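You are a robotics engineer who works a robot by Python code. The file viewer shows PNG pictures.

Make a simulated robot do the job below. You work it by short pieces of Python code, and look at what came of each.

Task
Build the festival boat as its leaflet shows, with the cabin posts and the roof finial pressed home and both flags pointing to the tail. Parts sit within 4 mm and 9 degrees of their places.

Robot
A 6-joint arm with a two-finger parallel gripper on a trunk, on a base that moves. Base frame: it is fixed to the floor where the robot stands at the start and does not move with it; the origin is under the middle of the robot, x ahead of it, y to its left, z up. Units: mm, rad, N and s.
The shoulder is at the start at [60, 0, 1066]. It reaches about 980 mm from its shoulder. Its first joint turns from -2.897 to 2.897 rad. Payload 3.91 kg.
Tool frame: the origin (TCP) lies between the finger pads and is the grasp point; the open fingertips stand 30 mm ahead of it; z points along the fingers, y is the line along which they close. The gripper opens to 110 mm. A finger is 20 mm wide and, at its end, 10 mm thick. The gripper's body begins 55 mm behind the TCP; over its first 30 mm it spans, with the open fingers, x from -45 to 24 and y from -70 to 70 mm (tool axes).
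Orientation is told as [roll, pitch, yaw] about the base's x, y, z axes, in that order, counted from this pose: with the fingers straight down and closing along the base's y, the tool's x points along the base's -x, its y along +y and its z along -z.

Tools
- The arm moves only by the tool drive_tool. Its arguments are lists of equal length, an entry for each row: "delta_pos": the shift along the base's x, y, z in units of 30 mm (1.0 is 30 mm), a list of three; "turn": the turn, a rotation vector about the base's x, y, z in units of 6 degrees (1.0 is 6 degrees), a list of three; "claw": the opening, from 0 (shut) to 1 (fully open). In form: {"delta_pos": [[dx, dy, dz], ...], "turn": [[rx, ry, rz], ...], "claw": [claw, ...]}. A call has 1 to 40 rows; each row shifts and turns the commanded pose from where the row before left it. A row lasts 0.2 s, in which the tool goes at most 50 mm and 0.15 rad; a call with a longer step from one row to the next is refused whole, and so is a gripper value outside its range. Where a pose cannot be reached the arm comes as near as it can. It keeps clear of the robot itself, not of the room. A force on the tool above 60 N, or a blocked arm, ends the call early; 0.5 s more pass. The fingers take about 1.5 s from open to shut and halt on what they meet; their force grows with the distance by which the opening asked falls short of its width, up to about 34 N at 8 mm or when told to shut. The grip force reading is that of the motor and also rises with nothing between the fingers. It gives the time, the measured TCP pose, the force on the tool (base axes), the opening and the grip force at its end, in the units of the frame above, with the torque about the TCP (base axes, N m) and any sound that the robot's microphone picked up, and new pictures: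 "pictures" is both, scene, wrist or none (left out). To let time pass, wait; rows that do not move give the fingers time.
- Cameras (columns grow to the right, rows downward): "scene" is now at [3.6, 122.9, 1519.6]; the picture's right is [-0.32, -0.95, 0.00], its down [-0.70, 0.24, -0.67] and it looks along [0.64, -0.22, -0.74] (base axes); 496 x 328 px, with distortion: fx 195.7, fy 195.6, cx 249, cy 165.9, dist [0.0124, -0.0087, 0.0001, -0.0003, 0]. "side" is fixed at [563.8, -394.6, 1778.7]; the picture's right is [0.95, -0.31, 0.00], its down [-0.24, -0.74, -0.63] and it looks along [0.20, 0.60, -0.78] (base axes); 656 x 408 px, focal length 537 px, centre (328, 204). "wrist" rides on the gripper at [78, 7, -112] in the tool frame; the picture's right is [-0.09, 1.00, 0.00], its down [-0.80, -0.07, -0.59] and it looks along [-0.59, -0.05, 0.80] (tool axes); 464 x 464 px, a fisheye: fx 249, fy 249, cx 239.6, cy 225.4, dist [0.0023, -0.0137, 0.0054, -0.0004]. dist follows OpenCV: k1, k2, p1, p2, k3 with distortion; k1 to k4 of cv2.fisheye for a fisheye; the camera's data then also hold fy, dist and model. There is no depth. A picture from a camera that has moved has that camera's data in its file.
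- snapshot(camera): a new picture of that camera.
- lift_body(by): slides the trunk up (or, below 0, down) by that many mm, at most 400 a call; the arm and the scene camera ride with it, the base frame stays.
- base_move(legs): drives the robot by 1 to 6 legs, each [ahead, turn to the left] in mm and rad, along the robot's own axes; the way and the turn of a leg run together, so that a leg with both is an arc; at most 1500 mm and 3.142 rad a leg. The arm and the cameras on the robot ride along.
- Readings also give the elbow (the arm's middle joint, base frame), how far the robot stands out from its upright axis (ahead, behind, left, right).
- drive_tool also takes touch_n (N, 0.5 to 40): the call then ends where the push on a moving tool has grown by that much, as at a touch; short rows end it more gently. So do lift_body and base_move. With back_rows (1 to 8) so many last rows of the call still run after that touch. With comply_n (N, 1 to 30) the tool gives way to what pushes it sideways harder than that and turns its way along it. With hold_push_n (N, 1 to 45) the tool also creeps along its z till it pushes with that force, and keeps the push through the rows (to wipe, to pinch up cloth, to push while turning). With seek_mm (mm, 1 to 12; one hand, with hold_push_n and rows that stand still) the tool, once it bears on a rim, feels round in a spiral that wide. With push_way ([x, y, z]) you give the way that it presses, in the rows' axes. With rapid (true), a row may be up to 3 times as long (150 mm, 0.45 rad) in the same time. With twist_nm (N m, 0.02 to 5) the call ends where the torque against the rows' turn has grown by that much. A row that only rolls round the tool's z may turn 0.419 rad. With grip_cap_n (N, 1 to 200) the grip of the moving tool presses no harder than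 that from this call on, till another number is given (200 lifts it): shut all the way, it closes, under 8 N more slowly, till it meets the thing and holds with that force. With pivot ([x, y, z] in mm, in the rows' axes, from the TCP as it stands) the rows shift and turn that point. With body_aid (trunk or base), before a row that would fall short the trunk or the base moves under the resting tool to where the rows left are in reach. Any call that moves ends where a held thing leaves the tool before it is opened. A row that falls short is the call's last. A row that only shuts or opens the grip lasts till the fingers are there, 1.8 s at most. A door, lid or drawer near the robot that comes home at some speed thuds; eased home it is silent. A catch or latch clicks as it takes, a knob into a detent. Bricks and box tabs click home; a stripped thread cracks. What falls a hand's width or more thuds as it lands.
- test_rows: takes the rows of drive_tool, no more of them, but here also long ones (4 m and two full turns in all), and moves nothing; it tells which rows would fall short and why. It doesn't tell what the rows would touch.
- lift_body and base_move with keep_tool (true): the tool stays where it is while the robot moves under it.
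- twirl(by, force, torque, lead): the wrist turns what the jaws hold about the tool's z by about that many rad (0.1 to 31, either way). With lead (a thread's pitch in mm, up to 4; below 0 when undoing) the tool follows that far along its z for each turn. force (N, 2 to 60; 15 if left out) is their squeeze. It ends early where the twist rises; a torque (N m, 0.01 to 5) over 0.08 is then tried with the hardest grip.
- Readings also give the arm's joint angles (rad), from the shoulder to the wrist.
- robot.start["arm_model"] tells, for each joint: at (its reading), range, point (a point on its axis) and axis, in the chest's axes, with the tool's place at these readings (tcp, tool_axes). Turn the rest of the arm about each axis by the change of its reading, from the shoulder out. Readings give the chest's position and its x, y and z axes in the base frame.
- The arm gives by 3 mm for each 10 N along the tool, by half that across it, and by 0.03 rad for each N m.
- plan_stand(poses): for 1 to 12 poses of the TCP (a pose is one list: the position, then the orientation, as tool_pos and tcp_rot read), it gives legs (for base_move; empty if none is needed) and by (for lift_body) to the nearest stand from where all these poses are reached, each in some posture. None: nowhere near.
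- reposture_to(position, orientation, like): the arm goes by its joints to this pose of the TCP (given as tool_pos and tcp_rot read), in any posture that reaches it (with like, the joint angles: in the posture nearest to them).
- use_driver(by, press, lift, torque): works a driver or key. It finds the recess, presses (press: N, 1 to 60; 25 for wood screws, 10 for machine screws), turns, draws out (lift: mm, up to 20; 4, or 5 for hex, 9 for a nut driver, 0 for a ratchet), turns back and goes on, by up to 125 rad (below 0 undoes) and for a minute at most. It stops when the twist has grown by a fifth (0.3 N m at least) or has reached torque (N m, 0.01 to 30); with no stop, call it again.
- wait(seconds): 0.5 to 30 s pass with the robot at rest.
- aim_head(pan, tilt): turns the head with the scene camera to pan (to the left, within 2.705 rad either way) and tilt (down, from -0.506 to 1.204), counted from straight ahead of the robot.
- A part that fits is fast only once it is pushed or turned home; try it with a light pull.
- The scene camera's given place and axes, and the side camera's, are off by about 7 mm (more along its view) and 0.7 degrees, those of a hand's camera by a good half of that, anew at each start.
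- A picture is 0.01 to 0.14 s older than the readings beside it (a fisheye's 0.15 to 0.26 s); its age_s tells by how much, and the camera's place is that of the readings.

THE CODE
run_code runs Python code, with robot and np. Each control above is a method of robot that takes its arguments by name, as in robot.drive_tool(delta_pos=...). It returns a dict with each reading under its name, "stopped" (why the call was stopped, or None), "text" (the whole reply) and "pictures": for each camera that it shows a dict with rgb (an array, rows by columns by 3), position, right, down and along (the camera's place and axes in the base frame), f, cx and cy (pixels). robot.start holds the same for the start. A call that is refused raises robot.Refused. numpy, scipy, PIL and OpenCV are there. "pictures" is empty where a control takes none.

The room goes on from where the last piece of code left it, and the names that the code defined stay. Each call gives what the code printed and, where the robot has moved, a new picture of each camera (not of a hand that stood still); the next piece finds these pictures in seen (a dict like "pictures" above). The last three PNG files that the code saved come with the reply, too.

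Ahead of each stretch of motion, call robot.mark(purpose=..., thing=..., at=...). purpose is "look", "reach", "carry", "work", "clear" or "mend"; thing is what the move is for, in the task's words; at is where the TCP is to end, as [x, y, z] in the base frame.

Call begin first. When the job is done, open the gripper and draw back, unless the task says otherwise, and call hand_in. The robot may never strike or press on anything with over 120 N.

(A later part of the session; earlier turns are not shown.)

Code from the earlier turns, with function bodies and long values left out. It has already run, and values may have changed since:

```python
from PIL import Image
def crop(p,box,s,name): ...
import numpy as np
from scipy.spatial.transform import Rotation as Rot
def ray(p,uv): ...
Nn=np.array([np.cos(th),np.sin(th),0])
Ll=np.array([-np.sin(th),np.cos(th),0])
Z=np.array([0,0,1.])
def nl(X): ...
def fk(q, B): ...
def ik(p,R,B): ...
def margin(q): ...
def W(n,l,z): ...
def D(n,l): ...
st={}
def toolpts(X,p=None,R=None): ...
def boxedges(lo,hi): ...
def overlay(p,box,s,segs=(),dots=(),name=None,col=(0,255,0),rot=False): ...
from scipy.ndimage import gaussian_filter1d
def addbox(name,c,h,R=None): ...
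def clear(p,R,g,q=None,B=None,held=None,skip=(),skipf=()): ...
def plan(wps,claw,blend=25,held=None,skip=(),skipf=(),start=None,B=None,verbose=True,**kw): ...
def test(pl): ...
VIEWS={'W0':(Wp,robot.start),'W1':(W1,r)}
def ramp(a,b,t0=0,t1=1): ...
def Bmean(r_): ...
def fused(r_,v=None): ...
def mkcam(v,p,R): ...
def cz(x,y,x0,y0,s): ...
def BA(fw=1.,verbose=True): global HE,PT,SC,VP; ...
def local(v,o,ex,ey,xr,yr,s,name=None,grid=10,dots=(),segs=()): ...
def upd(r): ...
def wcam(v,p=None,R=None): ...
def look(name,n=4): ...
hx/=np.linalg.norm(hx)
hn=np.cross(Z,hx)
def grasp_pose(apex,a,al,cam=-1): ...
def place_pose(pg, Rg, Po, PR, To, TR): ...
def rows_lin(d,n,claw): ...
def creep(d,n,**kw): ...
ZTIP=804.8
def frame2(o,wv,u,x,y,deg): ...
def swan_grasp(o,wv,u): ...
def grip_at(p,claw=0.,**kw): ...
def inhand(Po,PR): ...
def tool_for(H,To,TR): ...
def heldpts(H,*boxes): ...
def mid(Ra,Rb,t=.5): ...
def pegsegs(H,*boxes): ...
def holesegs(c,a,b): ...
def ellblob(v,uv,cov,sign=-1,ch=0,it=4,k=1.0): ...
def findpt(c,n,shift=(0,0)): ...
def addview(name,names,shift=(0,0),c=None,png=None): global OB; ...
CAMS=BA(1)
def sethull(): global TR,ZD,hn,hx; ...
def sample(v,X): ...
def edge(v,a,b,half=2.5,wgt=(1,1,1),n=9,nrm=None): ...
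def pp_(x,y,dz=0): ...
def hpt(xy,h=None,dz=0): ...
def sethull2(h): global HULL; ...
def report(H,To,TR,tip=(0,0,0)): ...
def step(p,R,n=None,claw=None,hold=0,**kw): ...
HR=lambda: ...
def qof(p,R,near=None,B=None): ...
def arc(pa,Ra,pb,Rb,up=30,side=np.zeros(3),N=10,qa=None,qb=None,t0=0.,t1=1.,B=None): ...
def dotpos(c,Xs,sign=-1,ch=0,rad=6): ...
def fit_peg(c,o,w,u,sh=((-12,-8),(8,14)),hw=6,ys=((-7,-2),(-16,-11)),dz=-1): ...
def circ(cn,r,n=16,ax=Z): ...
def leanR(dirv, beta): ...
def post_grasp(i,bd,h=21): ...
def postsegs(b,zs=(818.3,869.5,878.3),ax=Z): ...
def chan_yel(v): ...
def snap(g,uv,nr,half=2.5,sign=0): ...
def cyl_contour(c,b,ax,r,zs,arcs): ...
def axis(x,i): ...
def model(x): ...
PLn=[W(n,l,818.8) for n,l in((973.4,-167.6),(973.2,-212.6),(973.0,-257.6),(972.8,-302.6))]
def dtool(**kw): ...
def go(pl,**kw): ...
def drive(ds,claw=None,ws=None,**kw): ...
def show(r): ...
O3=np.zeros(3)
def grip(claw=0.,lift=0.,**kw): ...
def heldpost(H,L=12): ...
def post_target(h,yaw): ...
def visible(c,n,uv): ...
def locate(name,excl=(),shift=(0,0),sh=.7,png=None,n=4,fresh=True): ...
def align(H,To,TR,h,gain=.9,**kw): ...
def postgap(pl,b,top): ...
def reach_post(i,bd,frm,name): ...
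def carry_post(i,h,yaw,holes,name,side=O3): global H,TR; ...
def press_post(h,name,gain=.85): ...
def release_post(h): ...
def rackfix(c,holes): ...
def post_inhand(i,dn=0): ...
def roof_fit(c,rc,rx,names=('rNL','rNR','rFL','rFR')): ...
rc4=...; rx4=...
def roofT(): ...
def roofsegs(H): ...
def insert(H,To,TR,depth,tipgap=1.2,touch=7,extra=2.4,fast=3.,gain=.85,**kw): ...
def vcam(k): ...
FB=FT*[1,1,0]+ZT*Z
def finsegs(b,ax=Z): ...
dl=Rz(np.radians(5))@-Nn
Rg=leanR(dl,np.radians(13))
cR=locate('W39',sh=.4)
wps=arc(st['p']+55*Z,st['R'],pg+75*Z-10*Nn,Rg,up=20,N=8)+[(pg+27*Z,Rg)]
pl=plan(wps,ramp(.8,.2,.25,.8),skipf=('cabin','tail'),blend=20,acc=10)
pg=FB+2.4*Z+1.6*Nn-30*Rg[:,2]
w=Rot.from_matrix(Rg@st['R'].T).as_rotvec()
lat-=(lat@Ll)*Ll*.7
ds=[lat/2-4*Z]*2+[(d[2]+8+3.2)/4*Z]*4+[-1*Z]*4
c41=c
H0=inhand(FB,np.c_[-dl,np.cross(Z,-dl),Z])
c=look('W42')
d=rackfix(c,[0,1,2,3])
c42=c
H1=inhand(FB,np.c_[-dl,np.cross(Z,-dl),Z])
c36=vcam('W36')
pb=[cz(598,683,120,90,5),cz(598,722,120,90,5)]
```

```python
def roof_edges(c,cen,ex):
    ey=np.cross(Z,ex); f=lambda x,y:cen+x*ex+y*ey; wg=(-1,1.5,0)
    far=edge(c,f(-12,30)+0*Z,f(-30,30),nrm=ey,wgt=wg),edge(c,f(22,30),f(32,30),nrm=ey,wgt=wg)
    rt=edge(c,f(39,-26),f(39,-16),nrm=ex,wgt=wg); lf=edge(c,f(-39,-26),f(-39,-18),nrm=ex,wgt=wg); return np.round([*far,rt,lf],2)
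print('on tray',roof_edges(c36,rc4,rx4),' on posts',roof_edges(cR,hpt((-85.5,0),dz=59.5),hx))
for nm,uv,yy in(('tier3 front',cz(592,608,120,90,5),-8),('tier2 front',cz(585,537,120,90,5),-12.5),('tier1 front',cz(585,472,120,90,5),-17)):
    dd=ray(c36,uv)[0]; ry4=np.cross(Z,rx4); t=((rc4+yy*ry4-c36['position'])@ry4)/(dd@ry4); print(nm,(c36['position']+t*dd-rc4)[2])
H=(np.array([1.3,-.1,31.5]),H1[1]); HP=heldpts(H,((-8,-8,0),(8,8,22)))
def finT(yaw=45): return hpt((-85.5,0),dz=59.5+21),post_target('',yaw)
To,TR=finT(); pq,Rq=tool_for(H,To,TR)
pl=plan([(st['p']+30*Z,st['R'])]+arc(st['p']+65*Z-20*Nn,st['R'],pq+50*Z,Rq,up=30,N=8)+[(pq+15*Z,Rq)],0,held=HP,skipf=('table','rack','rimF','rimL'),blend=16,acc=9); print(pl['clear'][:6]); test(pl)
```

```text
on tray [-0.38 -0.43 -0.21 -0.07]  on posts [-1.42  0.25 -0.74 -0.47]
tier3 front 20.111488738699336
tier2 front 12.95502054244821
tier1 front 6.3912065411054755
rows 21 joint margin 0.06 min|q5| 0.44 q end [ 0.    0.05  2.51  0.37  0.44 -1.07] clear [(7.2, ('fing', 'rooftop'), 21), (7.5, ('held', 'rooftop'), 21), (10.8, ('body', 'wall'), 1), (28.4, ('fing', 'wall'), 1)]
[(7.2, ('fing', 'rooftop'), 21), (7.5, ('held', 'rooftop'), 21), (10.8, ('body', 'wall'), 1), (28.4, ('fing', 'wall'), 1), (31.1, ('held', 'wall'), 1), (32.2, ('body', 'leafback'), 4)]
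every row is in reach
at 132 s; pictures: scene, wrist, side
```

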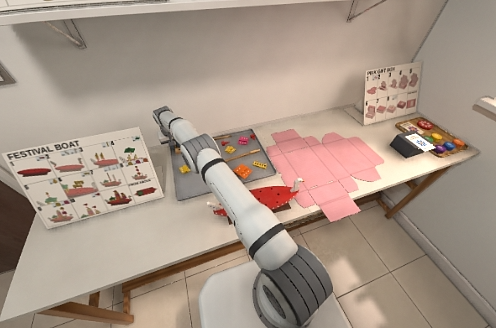

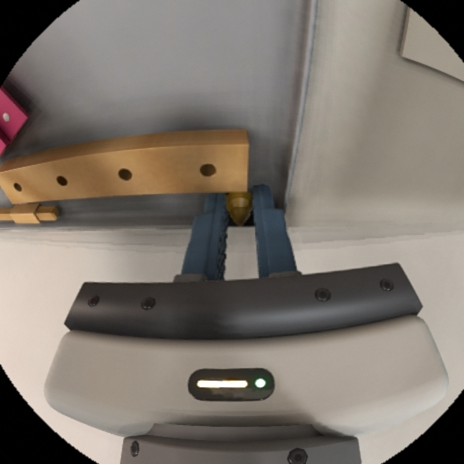

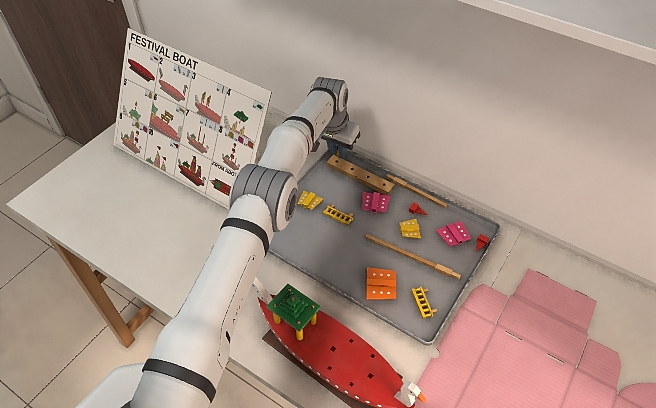

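```python
def finT(yaw=60): return hpt((-85.9,0),dz=59.5+21),post_target('',yaw)
To,TR=finT(); pq,Rq=tool_for(H,To,TR)
pl=plan([(st['p']+30*Z-1*Nn,st['R'])]+arc(st['p']+65*Z-20*Nn,st['R'],pq+50*Z,Rq,up=30,N=8)+[(pq+18*Z,Rq)],0,held=HP,skipf=('table','rack','rimF','rimL'),blend=16,acc=9)
robot.mark(purpose='carry',thing='roof finial',at=pq.tolist())
r=go(pl); c=locate('W43'); To,TR=finT(); report(H,To,TR)
def roofmodel():
    sg=[]
    for lo,hi in(((-39,-30,59.5),(39,30,59.5)),((-8,-8,80.5),(8,8,80.5))):
        sg+=[(hpt((a[0]-85.9,a[1]),dz=a[2]),hpt((b[0]-85.9,b[1]),dz=b[2])) for a,b in boxedges(lo,hi) if np.abs(a-b).max()>0]
    return sg+circ(hpt((-85.9,0),dz=80.5),2.5)+circ(hpt((-85.9,0),dz=89.5),2.5)
def heldfin(): return finsegs(toolpts(H[0])[0],st['R']@H[1][:,2])
overlay(c,(170,100,310,240),8,roofmodel()+heldfin(),name='a.png'); overlay(c,(210,150,270,235),13,name='b.png');
```

```text
rows 20 joint margin 0.09 min|q5| 0.52 q end [ 0.03  0.07  2.47  0.41  0.52 -1.38] clear [(10.2, ('fing', 'rooftop'), 20), (10.5, ('held', 'rooftop'), 20), (11.0, ('body', 'wall'), 1), (28.6, ('fing', 'wall'), 1)]
stop:  | t 136.0 nl [ 553.96 -352.04  979.4 ] F(nlz) [ 0.58 -0.07  0.3 ] M [-0.01, -0.03, -0.01] open 15.6 grip 19.3 q [ 0.03  0.07  2.47  0.41  0.52 -1.37]
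   off target nlz [1.68 0.08 0.31] deg 0.40
locate: tool d [-0.09 -0.27 -0.01] hull d [0.35 0.92] 0.01 deg res {'hm1': 0.18, 'hrTF': 0.02, 'hrTN': 0.19, 'hrBF': 0.11}
tip - target (along, across, up): 1.24 1.04 18.11  tilt deg about (along, across, up): -0.03 -0.00 -0.39
at 136 s; pictures: scene, wrist, side, a.png, b.png
```

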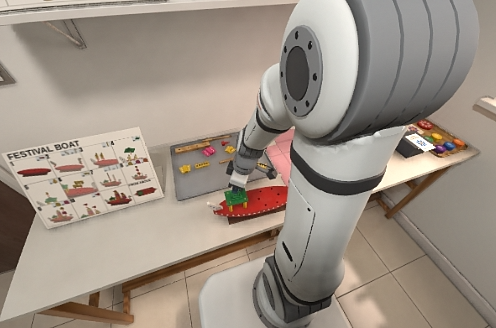

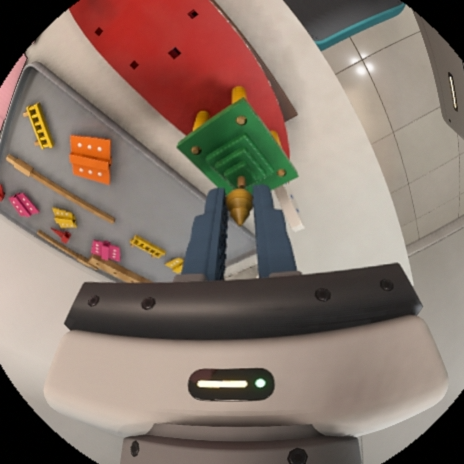

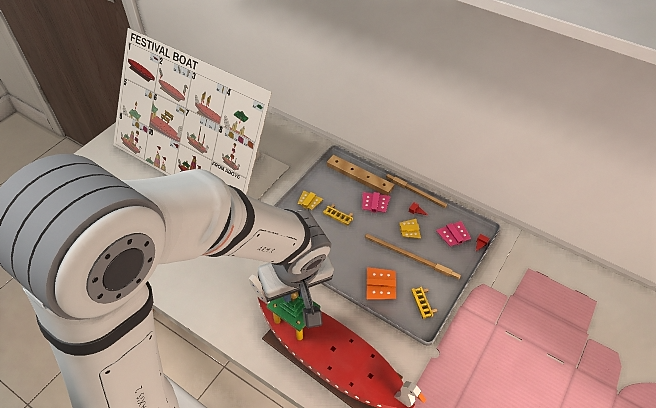

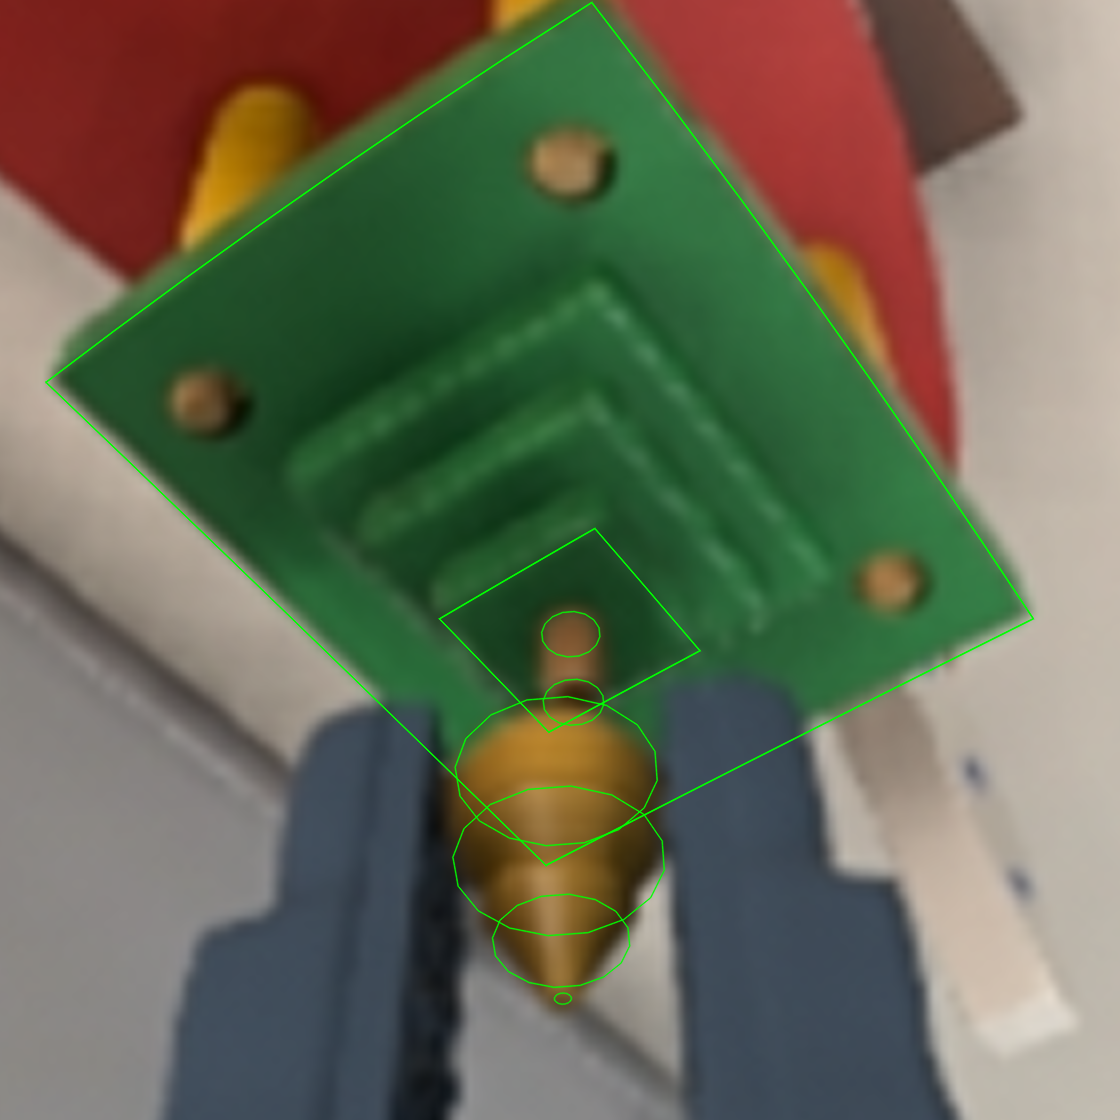

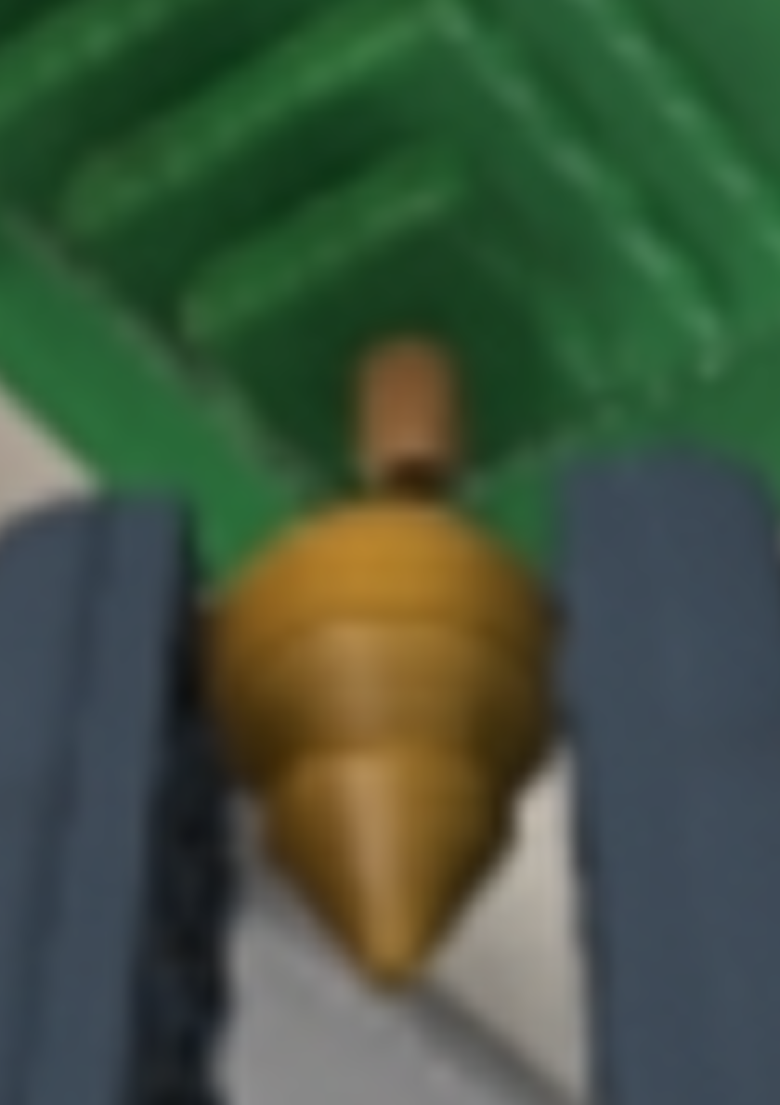

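```python
H=(np.array([1.0,-.25,31.5]),H[1])
r=align(H,To,TR,11,gain=.85,pictures='wrist'); c=locate('W44',sh=.4); To,TR=finT(); d=report(H,To,TR)
im1=overlay(c,(200,140,280,240),8,roofmodel()+heldfin())
robot.mark(purpose='work',thing='roof finial',at=tool_for(H,To,TR)[0].tolist())
r=drive([-.8*d*[1,1,0]-.5*Z]+[-1.2*Z]*11,touch_n=12,pictures='wrist'); c=locate('W45',sh=.4); To,TR=finT(); report(H,To,TR)
im2=overlay(c,(200,140,280,240),8,roofmodel()+heldfin()); Image.fromarray(np.hstack([im1,im2])).save('a.png')
```

```text
stop:  | t 136.8 nl [ 552.38 -351.53  972.12] F(nlz) [-0.33  0.39  0.5 ] M [0.02, 0.01, -0.01] open 15.6 grip 19.4 q [ 0.02  0.08  2.48  0.42  0.5  -1.4 ]
locate: tool d [ 0.45 -0.27  0.29] hull d [-0.45  0.27] -0.02 deg res {'hm1': 0.19, 'hrTF': 0.04, 'hrTN': 0.1, 'hrBF': 0.07}
tip - target (along, across, up): 0.64 1.00 11.39  tilt deg about (along, across, up): 0.06 0.01 0.03
stop:  | t 139.4 nl [ 552.04 -350.75  961.57] F(nlz) [ 1.3  -0.13 12.8 ] M [0.07, -0.06, -0.02] open 15.6 grip 19.2 q [ 0.02  0.11  2.5   0.46  0.46 -1.44]
    heard: snap
locate: tool d [-0.26  0.13  0.  ] hull d [ 0.26 -0.13] -0.01 deg res {'hm1': 0.17, 'hrTF': 0.04, 'hrTN': 0.13, 'hrBF': 0.08}
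tip - target (along, across, up): -0.63 -0.25 0.58  tilt deg about (along, across, up): 0.37 0.08 0.01
at 139 s; pictures: scene, wrist, side, a.png
```

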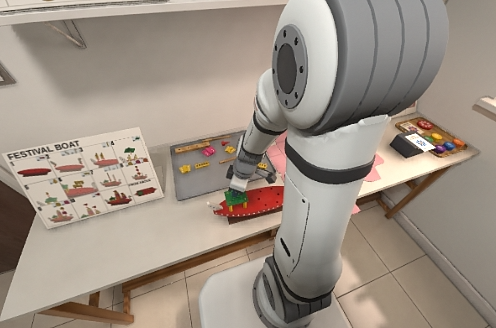

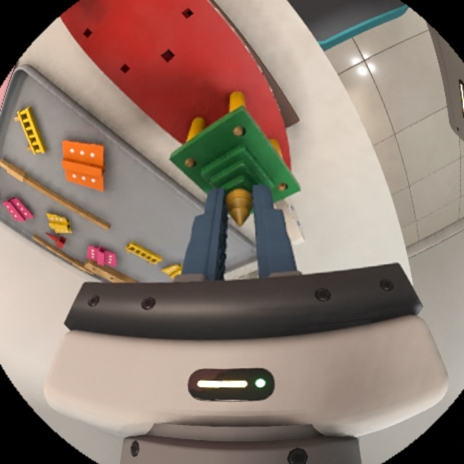

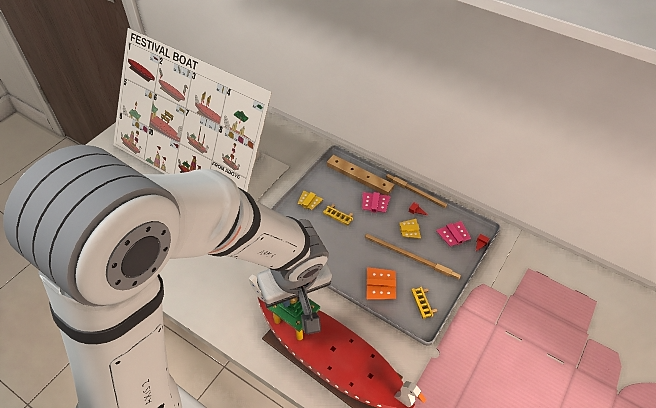

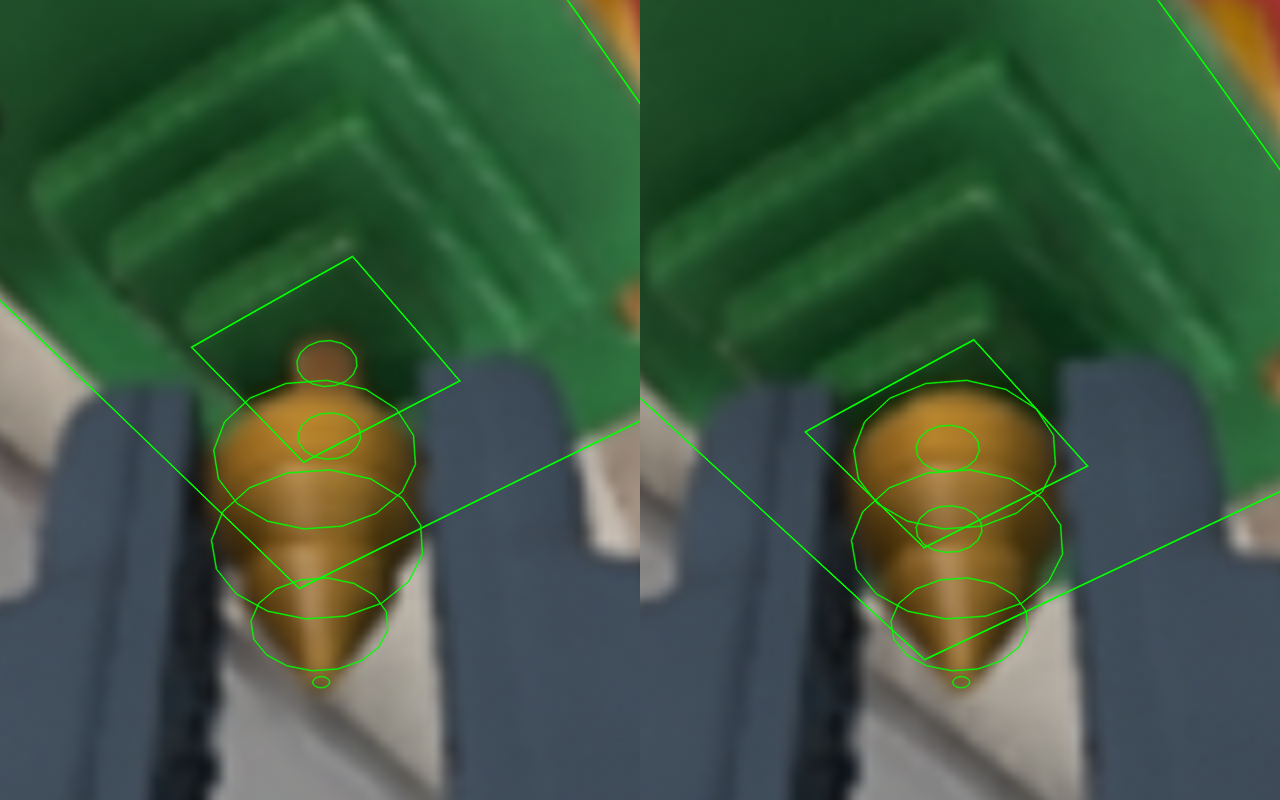

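```python
ims=[local(vcam(k),W(0,0,812),-Ll,Nn,(210,310),(805,875),6.5) for k in('W17','W2')]+[local(vcam(k),W(0,0,812),-Ll,Nn,(475,575),(705,785),6.5)[:455] for k in('W1','W45')]
Image.fromarray(np.vstack([np.hstack(ims[:2]),np.hstack(ims[2:])])).save('a.png')
print([nl(vcam(k)['position'])[0].round() for k in('W17','W2','W1','W45')])
crop(VIEWS['W17'][0],(65,0,160,65),12,'b.png')
```

```text
[array([ 882., -159., 1013.]), array([ 758., -387., 1137.]), array([ 512., -608., 1199.]), array([ 490., -430., 1046.])]
at 139 s; pictures: a.png, b.png
```

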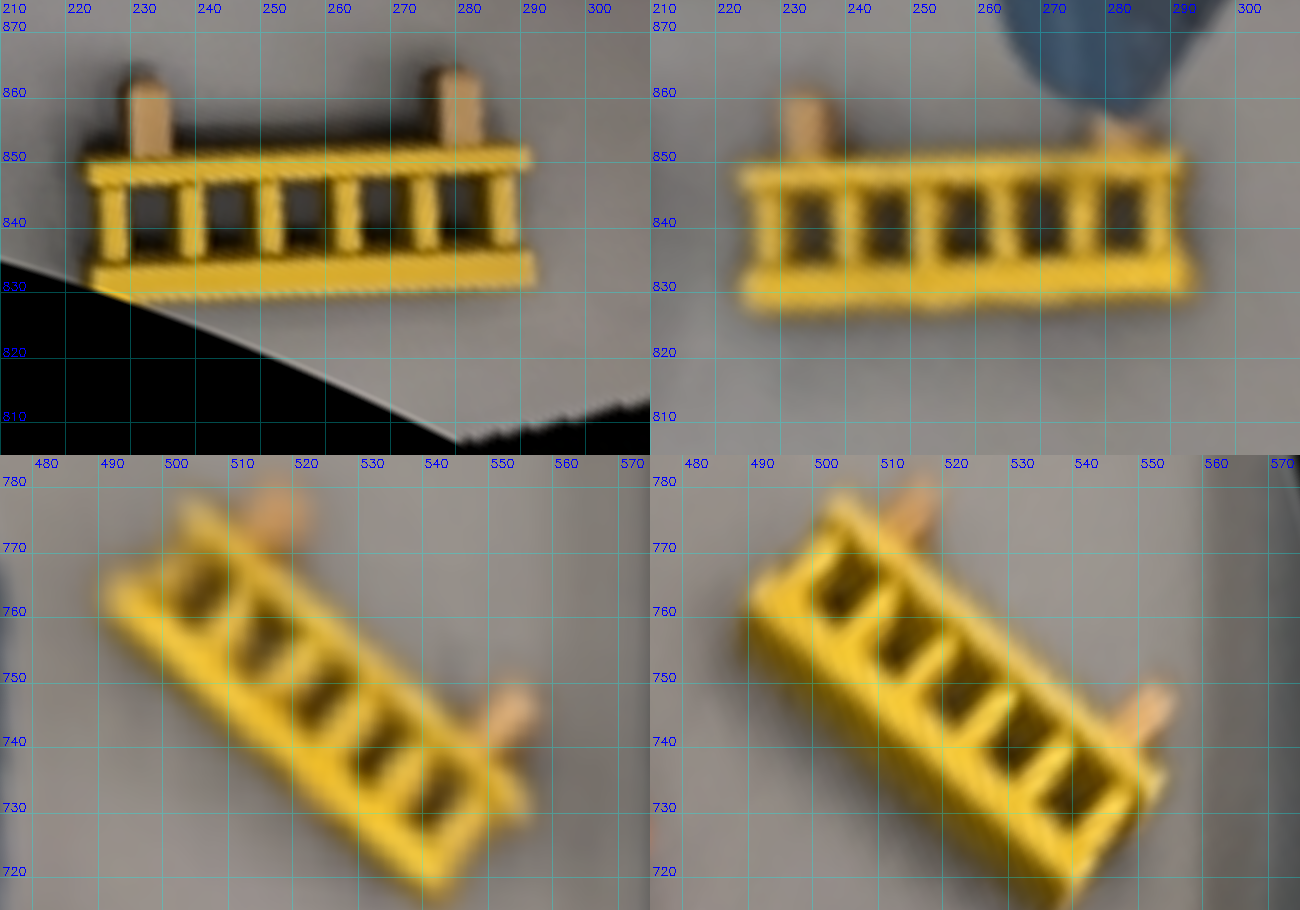

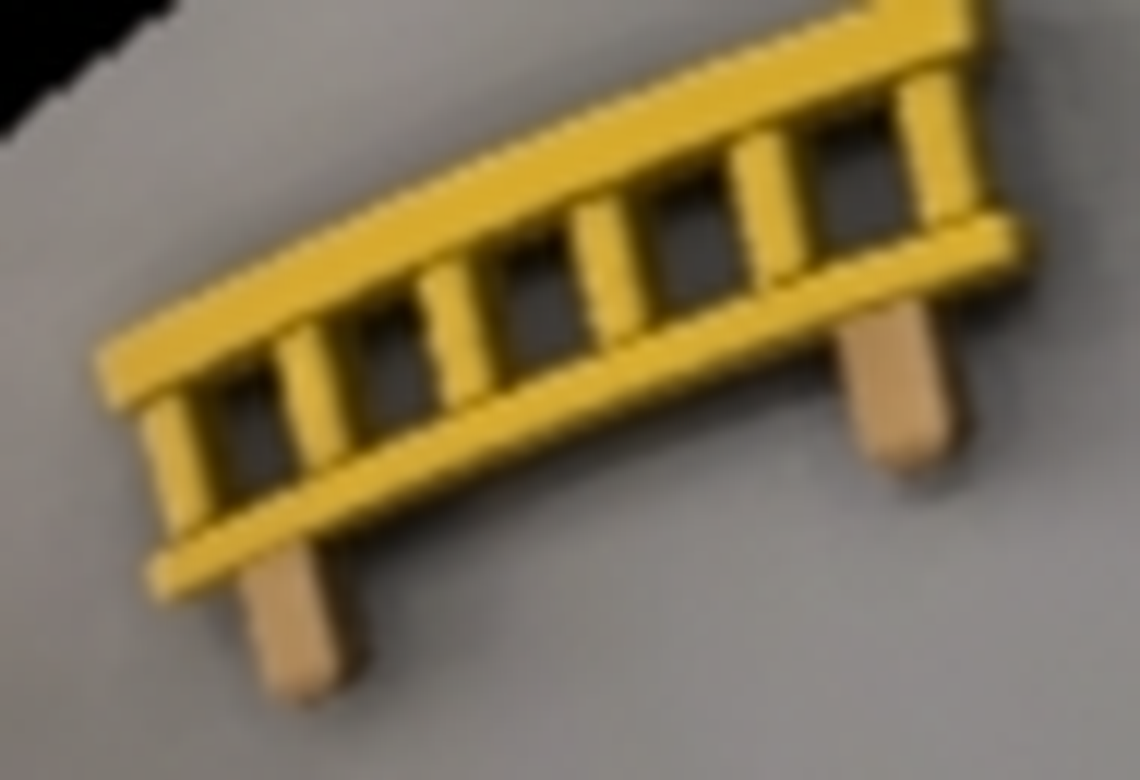

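```python
addbox('finial',hpt((-85.7,0),dz=92),(9,9,13),HR())
def frame(n,l,un,ul,z): u=D(un,ul); return W(n,l,z),np.c_[np.cross(u,Z),u,Z]
PARTS={'railA':frame(851.7,-257.6,-1,-.026,809),'railB':frame(756,-529.3,-.76,.65,809)}
addbox('railA',W(841,-257.6,809),(11,34,5)); addbox('railB',PARTS['railB'][0]+8*PARTS['railB'][1][:,1],(34,15,5),PARTS['railB'][1])
def frameT(o,f): return o,np.c_[np.cross(Z,f),Z,f]
def options(Po,PR,au,targets,als,g,q0=None,aw=0,zt=.6):
    q0=st['q'] if q0 is None else q0
    for ald in als:
        for cam in (1,-1):
            ap=Po+au*PR[:,1]+aw*PR[:,0]; ap[2]=ZTIP+zt
            pg,Rg=grasp_pose(ap,PR[:,1],np.radians(ald),cam); sp=[q for q in ik(pg,Rg,st['B']) if margin(q)>.03]
            if not sp: continue
            cp=[c_ for c_ in clear(pg,Rg,g,sp[0],st['B']) if c_[1]!='fing'][0]
            for nm,(To,TR) in targets.items():
                pq,Rq=place_pose(pg,Rg,Po,PR,To,TR); sq=[q for q in ik(pq,Rq,st['B']) if margin(q)>.03]
                if not sq: continue
                cq=[c_ for c_ in clear(pq,Rq,g,sq[0],st['B'])][0]
                print(ald,cam,nm,'pick',*sp,cp,'place',*sq,cq)
T={'N+':frameT(hpt((46,-33)),hn),'N-':frameT(hpt((46,-33)),-hn),'F+':frameT(hpt((46,33)),hn)}
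for k in PARTS:
    print(k); options(*PARTS[k],18.7,T,(30,38,46),80)
```

```text
railA
30 1 N+ pick [-0.25  0.78  1.88 -1.87  0.11  2.05] [-0.25  0.78  1.88  1.27 -0.11 -1.09] (60.9, 'body', 'rimN') place [ 0.2   0.85  1.88 -0.14  1.46 -0.06] (3.1, 'fing', 'hull')
30 1 F+ pick [-0.25  0.78  1.88 -1.87  0.11  2.05] [-0.25  0.78  1.88  1.27 -0.11 -1.09] (60.9, 'body', 'rimN') place [ 0.18  0.94  1.64 -0.12  1.6  -0.07] (3.1, 'fing', 'hull')
38 1 N+ pick [-0.26  0.78  1.96 -2.66  0.29  2.85] [-0.26  0.78  1.96  0.48 -0.29 -0.29] (39.0, 'body', 'rimN') place [ 0.21  0.77  1.95 -0.13  1.33 -0.07] (4.5, 'fing', 'hull')
38 1 F+ pick [-0.26  0.78  1.96 -2.66  0.29  2.85] [-0.26  0.78  1.96  0.48 -0.29 -0.29] (39.0, 'body', 'rimN') place [ 0.19  0.86  1.72 -0.11  1.46 -0.08] (4.5, 'fing', 'hull')
46 1 N+ pick [-0.27  0.8   2.03  0.34 -0.51 -0.14] (17.0, 'body', 'rimN') place [ 0.22  0.68  2.03 -0.13  1.19 -0.08] (6.2, 'fing', 'hull')
46 1 F+ pick [-0.27  0.8   2.03  0.34 -0.51 -0.14] (17.0, 'body', 'rimN') place [ 0.19  0.78  1.81 -0.11  1.32 -0.08] (6.2, 'fing', 'hull')
railB
30 1 N+ pick [ 0.14  0.69  2.12 -1.99  0.29  2.5 ] [ 0.14  0.69  2.12  1.15 -0.29 -0.64] (34.4, 'body', 'hull') place [ 0.2   0.85  1.88 -0.14  1.46 -0.06] (3.1, 'fing', 'hull')
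30 1 F+ pick [ 0.14  0.69  2.12 -1.99  0.29  2.5 ] [ 0.14  0.69  2.12  1.15 -0.29 -0.64] (34.4, 'body', 'hull') place [ 0.18  0.94  1.64 -0.12  1.6  -0.07] (3.1, 'fing', 'hull')
38 1 N+ pick [ 0.1   0.71  2.18 -2.29  0.47  2.83] [ 0.1   0.71  2.18  0.85 -0.47 -0.31] (16.3, 'body', 'hull') place [ 0.21  0.77  1.95 -0.13  1.33 -0.07] (4.5, 'fing', 'hull')
38 1 F+ pick [ 0.1   0.71  2.18 -2.29  0.47  2.83] [ 0.1   0.71  2.18  0.85 -0.47 -0.31] (16.3, 'body', 'hull') place [ 0.19  0.86  1.72 -0.11  1.46 -0.08] (4.5, 'fing', 'hull')
46 1 N+ pick [ 0.07  0.75  2.23  0.73 -0.67 -0.15] (0.1, 'body', 'hull') place [ 0.22  0.68  2.03 -0.13  1.19 -0.08] (6.2, 'fing', 'hull')
46 1 F+ pick [ 0.07  0.75  2.23  0.73 -0.67 -0.15] (0.1, 'body', 'hull') place [ 0.19  0.78  1.81 -0.11  1.32 -0.08] (6.2, 'fing', 'hull')
at 139 s; pictures: none, as the robot has not moved
```

```python
def solve3(p,qw,q0,B):
    q=np.r_[q0[:3],qw]
    for _ in range(30):
        e=p-fk(q,B)[0]
        if np.linalg.norm(e)<1e-4: break
        J=np.array([(fk(q+1e-5*np.eye(6)[k],B)[0]-fk(q,B)[0])/1e-5 for k in range(3)]).T; q[:3]+=np.clip(np.linalg.solve(J,e),-.2,.2)
    return q
def arc(pa,Ra,pb,Rb,up=30,side=np.zeros(3),N=16,qa=None,qb=None,t0=0.,t1=1.,B=None,lift5=0.):
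    B=st['B'] if B is None else B
    qa=qof(pa,Ra,st['q'],B=B) if qa is None else qa; qb=qof(pb,Rb,B=B) if qb is None else qb; out=[(pa,Ra)]; q=qa.copy()
    for t in np.linspace(0,1,N+1)[1:-1]:
        k=np.clip((t-t0)/(t1-t0),0,1); p=pa+(pb-pa)*t+(up*Z+side)*4*t*(1-t); qw=(qa+(qb-qa)*k)[3:]; qw[1]+=lift5*4*k*(1-k)
        q=solve3(p,qw,q,B); out.append((p,fk(q,B)[1]))
    return out+[(pb,Rb)]
def part_grasp(Po,PR,au,ald,cam,zt=.6,aw=0):
    ap=Po+au*PR[:,1]+aw*PR[:,0]; ap[2]=ZTIP+zt; return grasp_pose(ap,PR[:,1],np.radians(ald),cam)
pg,Rg=part_grasp(*PARTS['railA'],19,33,1)
wps=arc(st['p']+45*Z,st['R'],pg+70*Z,Rg,up=30,lift5=.1)+[(pg+18*Z,Rg)]
pl=plan(wps,ramp(.26,.76,.3,.8),skipf=('finial','rooftop'),blend=14,acc=10); print(pl['clear'][:8]); print(pl['qs']); test(pl)
```

```text
rows 25 joint margin 0.07 min|q5| 0.11 q end [-0.25  0.74  1.92 -2.21  0.14  2.39] clear [(12.2, ('fing', 'railA'), 25), (19.4, ('fing', 'table'), 25), (24.6, ('fing', 'cabin'), 1), (47.3, ('fing', 'tail'), 1)]
[(12.2, ('fing', 'railA'), 25), (19.4, ('fing', 'table'), 25), (24.6, ('fing', 'cabin'), 1), (47.3, ('fing', 'tail'), 1), (66.1, ('body', 'finial'), 1), (70.5, ('body', 'rimN'), 25), (77.8, ('fing', 'rimL'), 25), (79.4, ('body', 'rooftop'), 1)]
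[[ 0.02  0.11  2.5   0.46  0.46 -1.44]
 [ 0.02  0.09  2.49  0.45  0.47 -1.42]
 [ 0.02  0.05  2.48  0.41  0.52 -1.38]
 [ 0.01  0.01  2.44  0.34  0.59 -1.29]
 [-0.04  0.03  2.4   0.24  0.59 -1.12]
 [-0.09  0.07  2.35  0.12  0.58 -0.93]
 [-0.13  0.1   2.31  0.01  0.56 -0.74]
 [-0.17  0.14  2.28 -0.11  0.55 -0.55]
 [-0.21  0.18  2.24 -0.23  0.52 -0.36]
 [-0.24  0.22  2.21 -0.35  0.5  -0.17]
 [-0.26  0.26  2.19 -0.47  0.47  0.03]
 [-0.28  0.3   2.16 -0.58  0.44  0.22]
 [-0.29  0.34  2.13 -0.7   0.4   0.41]
 [-0.29  0.39  2.11 -0.81  0.37  0.6 ]
 [-0.29  0.43  2.08 -0.93  0.32  0.8 ]
 [-0.29  0.48  2.05 -1.05  0.28  0.99]
 [-0.28  0.53  2.02 -1.17  0.23  1.18]
 [-0.27  0.58  1.97 -1.28  0.17  1.38]
 [-0.25  0.63  1.93 -1.41  0.12  1.57]
 [-0.25  0.65  1.92 -1.58  0.11  1.76]
 [-0.25  0.68  1.92 -1.77  0.11  1.95]
 [-0.25  0.69  1.92 -1.92  0.12  2.09]
 [-0.25  0.71  1.92 -2.04  0.13  2.22]
 [-0.25  0.73  1.92 -2.13  0.13  2.31]
 [-0.25  0.74  1.92 -2.19  0.14  2.37]
 [-0.25  0.74  1.92 -2.21  0.14  2.39]]
every row is in reach
at 139 s; pictures: scene, wrist, side
```

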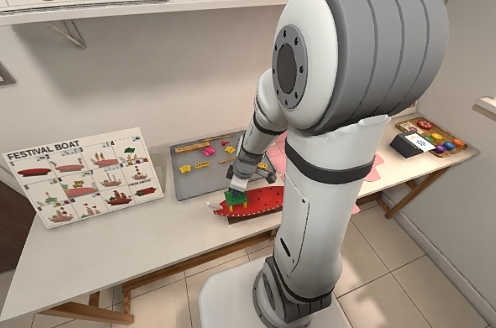

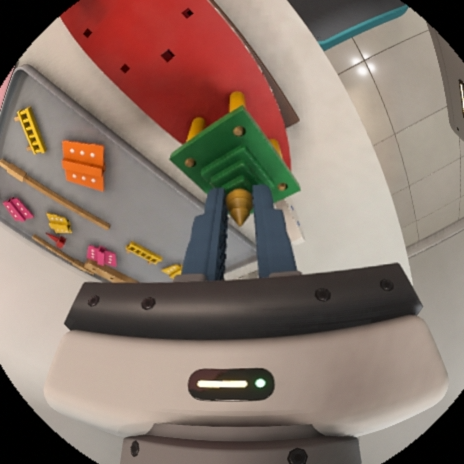

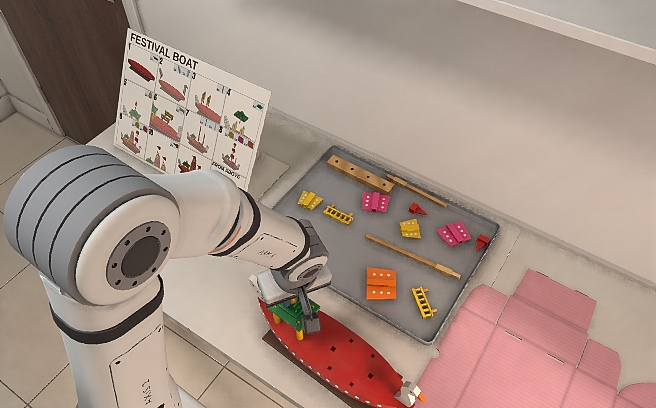

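```python
Po,PR=PARTS['railA']; pg,Rg=part_grasp(Po,PR,20.3,23,1)
pq,Rq=place_pose(pg,Rg,Po,PR,*T['N+']); print(qof(pg,Rg),qof(pq,Rq),clear(pq,Rq,78,qof(pq,Rq),st['B'])[:4])
robot.mark(purpose='clear',thing='roof finial',at=(st['p']+45*Z).tolist())
r=drive([3.2*Z,O3],[.25,.25],grip_cap_n=200,pictures='wrist'); c=locate('W46',sh=.4)
overlay(c,(190,120,290,240),8,name='b.png')
wps=arc(st['p']+45*Z,st['R'],pg+70*Z,Rg,up=30,lift5=.1)+[(pg+16*Z,Rg)]
pl=plan(wps,ramp(.25,.75,.3,.8),skipf=('finial','rooftop'),blend=14,acc=10); print(pl['clear'][:5]); assert pl['clear'][0][0]>5 and pl['margin']>.03
robot.mark(purpose='reach',thing='railing 1',at=pg.tolist())
r=go(pl); c=look('W47')
def railboxes(t=10): return [((-34,0,-t/2),(34,4,t/2)),((-34,16,-t/2),(34,21.5,t/2)),((-27,-12,-3),(-21,0,3)),((21,-12,-3),(27,0,3))]
def partsegs(Po,PR,boxes): return [(Po+PR@a,Po+PR@b) for lo,hi in boxes for a,b in boxedges(lo,hi)]
overlay(c,(160,140,320,230),9,partsegs(Po,PR,railboxes()),name='a.png');
```

```text
[-0.24  0.79  1.8  -0.44  0.18  0.61] [ 0.2   0.92  1.82 -0.14  1.57 -0.06] [(3.7, 'fing', 'hull'), (13.3, 'body', 'hull'), (30.7, 'body', 'cabin'), (35.6, 'fing', 'cabin')]
stop:  | t 140.3 nl [ 550.42 -350.34  961.52] F(nlz) [-0.48 -0.13 -0.3 ] M [0.0, 0.0, 0.01] open 27.8 grip 0.0 q [ 0.02  0.1   2.5   0.46  0.45 -1.44]
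locate: tool d [-0.19  0.1  -0.52] hull d [ 0.19 -0.1 ] 0.05 deg res {'hm1': 0.16, 'hrTF': 0.07, 'hrTN': 0.19, 'hrBF': 0.14}
rows 16 joint margin 0.07 min|q5| 0.20 q end [-0.24  0.76  1.8  -0.38  0.2   0.55] clear [(10.3, ('fing', 'railA'), 16), (17.4, ('fing', 'table'), 16), (24.2, ('fing', 'cabin'), 1), (47.3, ('fing', 'tail'), 1)]
[(10.3, ('fing', 'railA'), 16), (17.4, ('fing', 'table'), 16), (24.2, ('fing', 'cabin'), 1), (47.3, ('fing', 'tail'), 1), (65.9, ('body', 'finial'), 1)]
stop:  | t 143.8 nl [ 828.71 -258.18  853.38] F(nlz) [-0.17  0.26  0.2 ] M [0.0, 0.0, -0.01] open 82.0 grip 0.1 q [-0.24  0.76  1.79 -0.36  0.21  0.53]
   off target nlz [0.74 0.04 0.85] deg 0.25
at 144 s; pictures: scene, wrist, side, b.png, a.png
```

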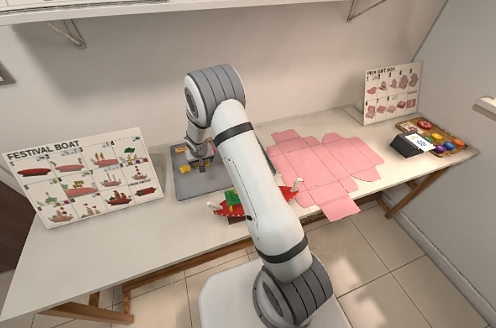

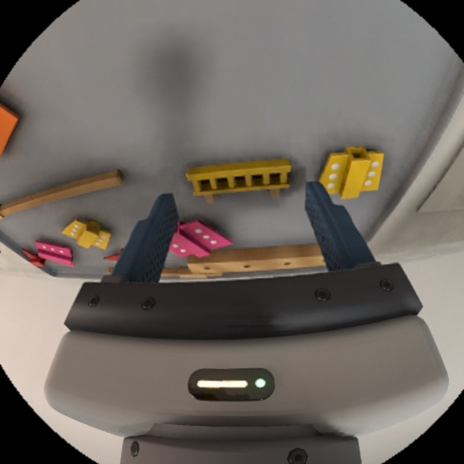

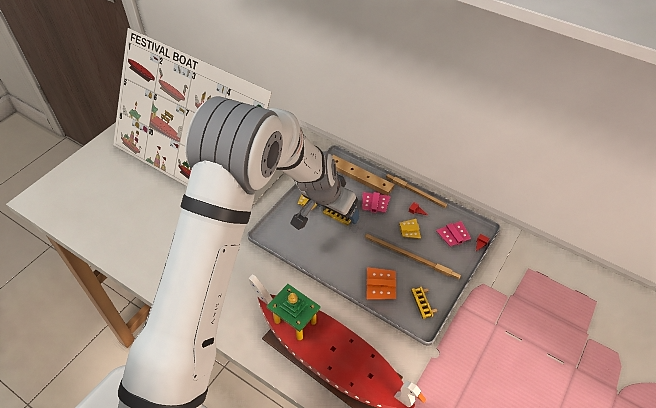

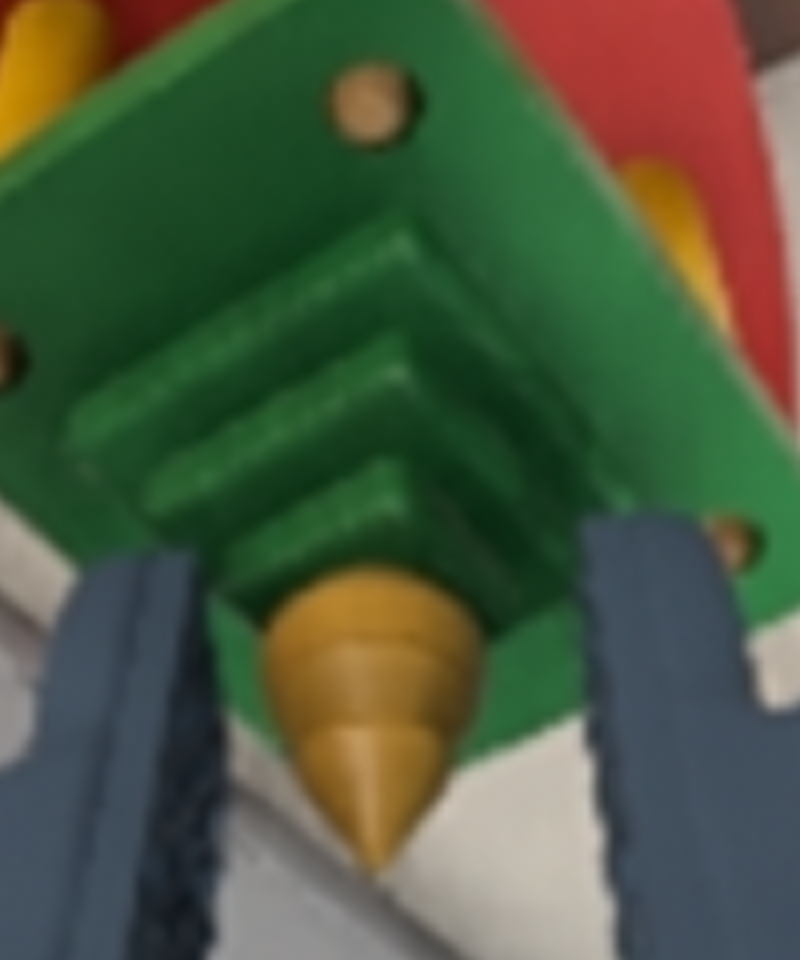

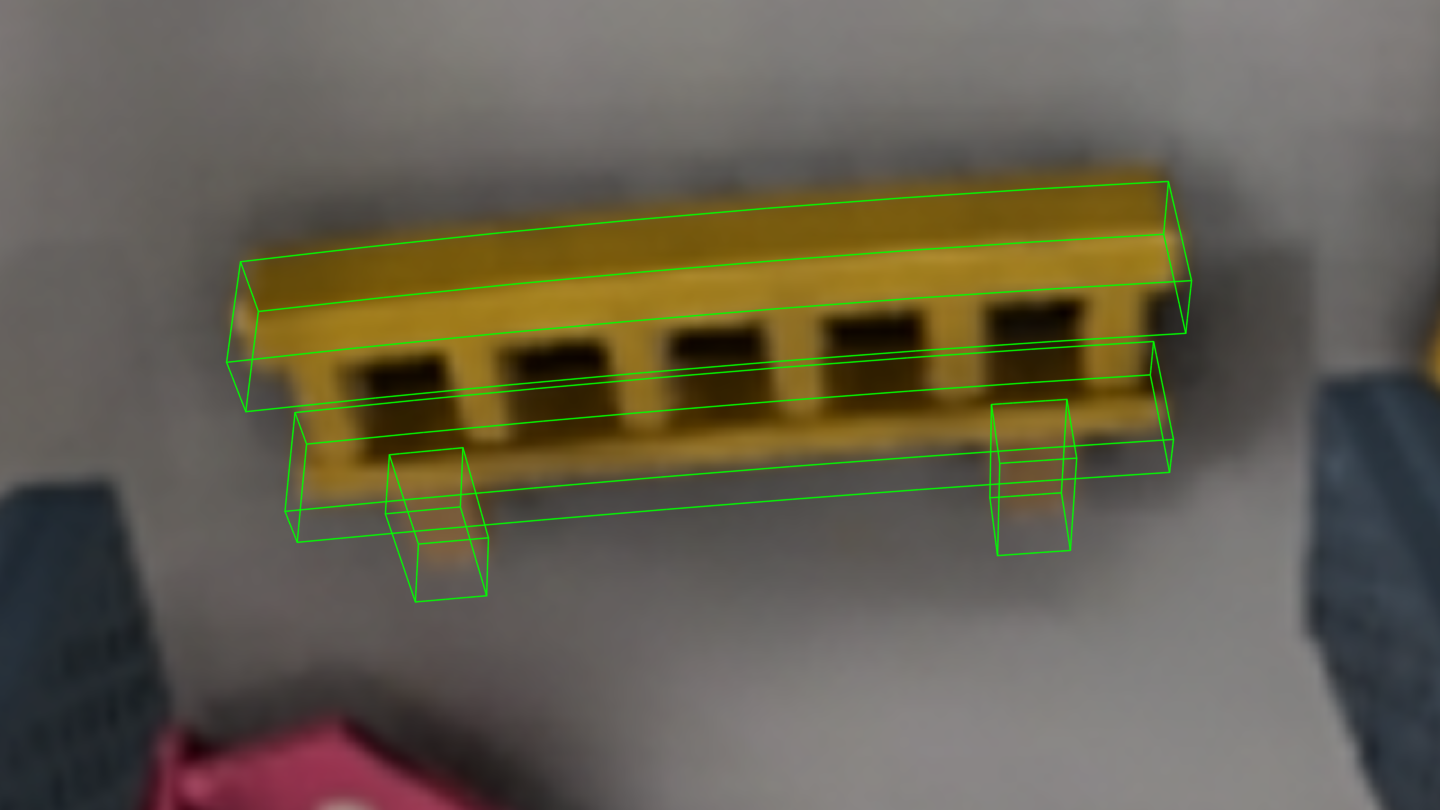

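```python
import matplotlib
```

```text
Traceback (most recent call last):
  File "code84", line 2, in <module>
    import matplotlib
ModuleNotFoundError: No module named 'matplotlib'
at 144 s; pictures: none, as the robot has not moved
```

```python
def profile_edges(c,o,w,u,ws,ur,wgt=(1,1,0),th=6):
    s=np.arange(*ur,.05); pr=np.mean([sample(c,o+x*w+np.outer(s,u))@np.array(wgt,float) for x in ws],0)
    g=gaussian_filter1d(pr,4,order=1,mode='nearest')/.05; a=np.abs(g); idx=[i for i in range(1,len(s)-1) if a[i]>a[i-1] and a[i]>=a[i+1] and a[i]>th]
    return [(round(float(s[i]),2),int(g[i])) for i in idx]
o_=Po*[1,1,0]+811*Z; w_,u_=PR[:,0],PR[:,1]
for k in('W17','W20','W47'):
    c_=vcam(k); cp=c_['position']-o_; print(k,'cam u,z',round(cp@u_,1),round(cp[2],1))
    print('  gaps',profile_edges(c_,o_,w_,u_,[-13,-12,-11,-1,0,1,11,12,13],(-18,36)))
    print('  pegs',profile_edges(c_,o_,w_,u_,[-25,-24,-23,23,24,25],(-22,6),wgt=(2,0,-2)))
    print('  along top rail',profile_edges(c_,o_+18.5*u_,u_,w_,[-1,0,1],(-40,40),th=14))
    print('  along pegs',profile_edges(c_,o_-6*u_,u_,w_,[-2,0,2],(-34,34),wgt=(2,0,-2),th=12))
Image.fromarray(np.hstack([local(vcam(k),o_,w_,u_,(-40,40),(-20,35),8.5,grid=5) for k in('W17','W47')])).save('a.png')
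```

```text
W17 cam u,z -32.4 201.6
  gaps [(-6.95, -18), (-4.4, -45), (0.5, 129), (4.3, -169), (11.5, -28), (14.95, 57), (16.65, 141), (22.25, -107), (24.35, 10), (27.7, 15), (29.3, -73), (30.8, 8), (33.15, 7), (34.75, -75)]
  pegs [(-11.7, 47), (0.75, 53), (4.6, -103)]
  along top rail [(-34.7, 72), (33.5, -130), (35.6, 22), (38.45, -20)]
  along pegs [(-27.3, 53), (-20.95, -38), (-20.05, -34), (-17.85, -16), (20.95, 65), (27.15, -48), (27.75, -51)]
W20 cam u,z -33.5 183.0
  gaps [(-7.45, -19), (-5.15, -47), (-3.5, -22), (-0.15, 140), (3.55, -180), (10.55, -27), (13.8, 53), (16.0, 151), (21.6, -109), (24.25, 14), (25.8, -58), (27.25, 8), (30.05, 8), (31.6, -72), (33.2, 8), (35.65, -48)]
  pegs [(-12.55, 49), (-0.1, 57), (3.65, -108)]
  along top rail [(-34.5, 73), (23.85, 20), (25.45, -54), (27.35, -71), (29.65, -61), (31.4, -56)]
  along pegs [(-27.05, 51), (-20.85, -35), (-20.15, -35), (-17.9, -17), (21.3, 70), (27.75, -51)]
W47 cam u,z 135.4 109.1
  gaps [(1.25, 42), (5.3, -60), (8.4, -6), (13.45, -28), (16.9, 119), (21.45, 9), (23.2, -52), (29.05, -18), (33.8, 13), (35.3, 10)]
  pegs [(-10.65, 7), (-9.5, 18), (-8.35, 28), (-7.35, 26), (1.6, 28), (5.0, -30), (5.6, -32)]
  along top rail [(-33.5, 53), (19.45, -21), (27.6, 15), (31.0, -16), (33.4, -83)]
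  along pegs [(-25.95, 38), (-19.85, -36), (20.8, 34), (21.35, 30), (26.65, -32), (27.25, -34)]
at 144 s; pictures: a.png
```

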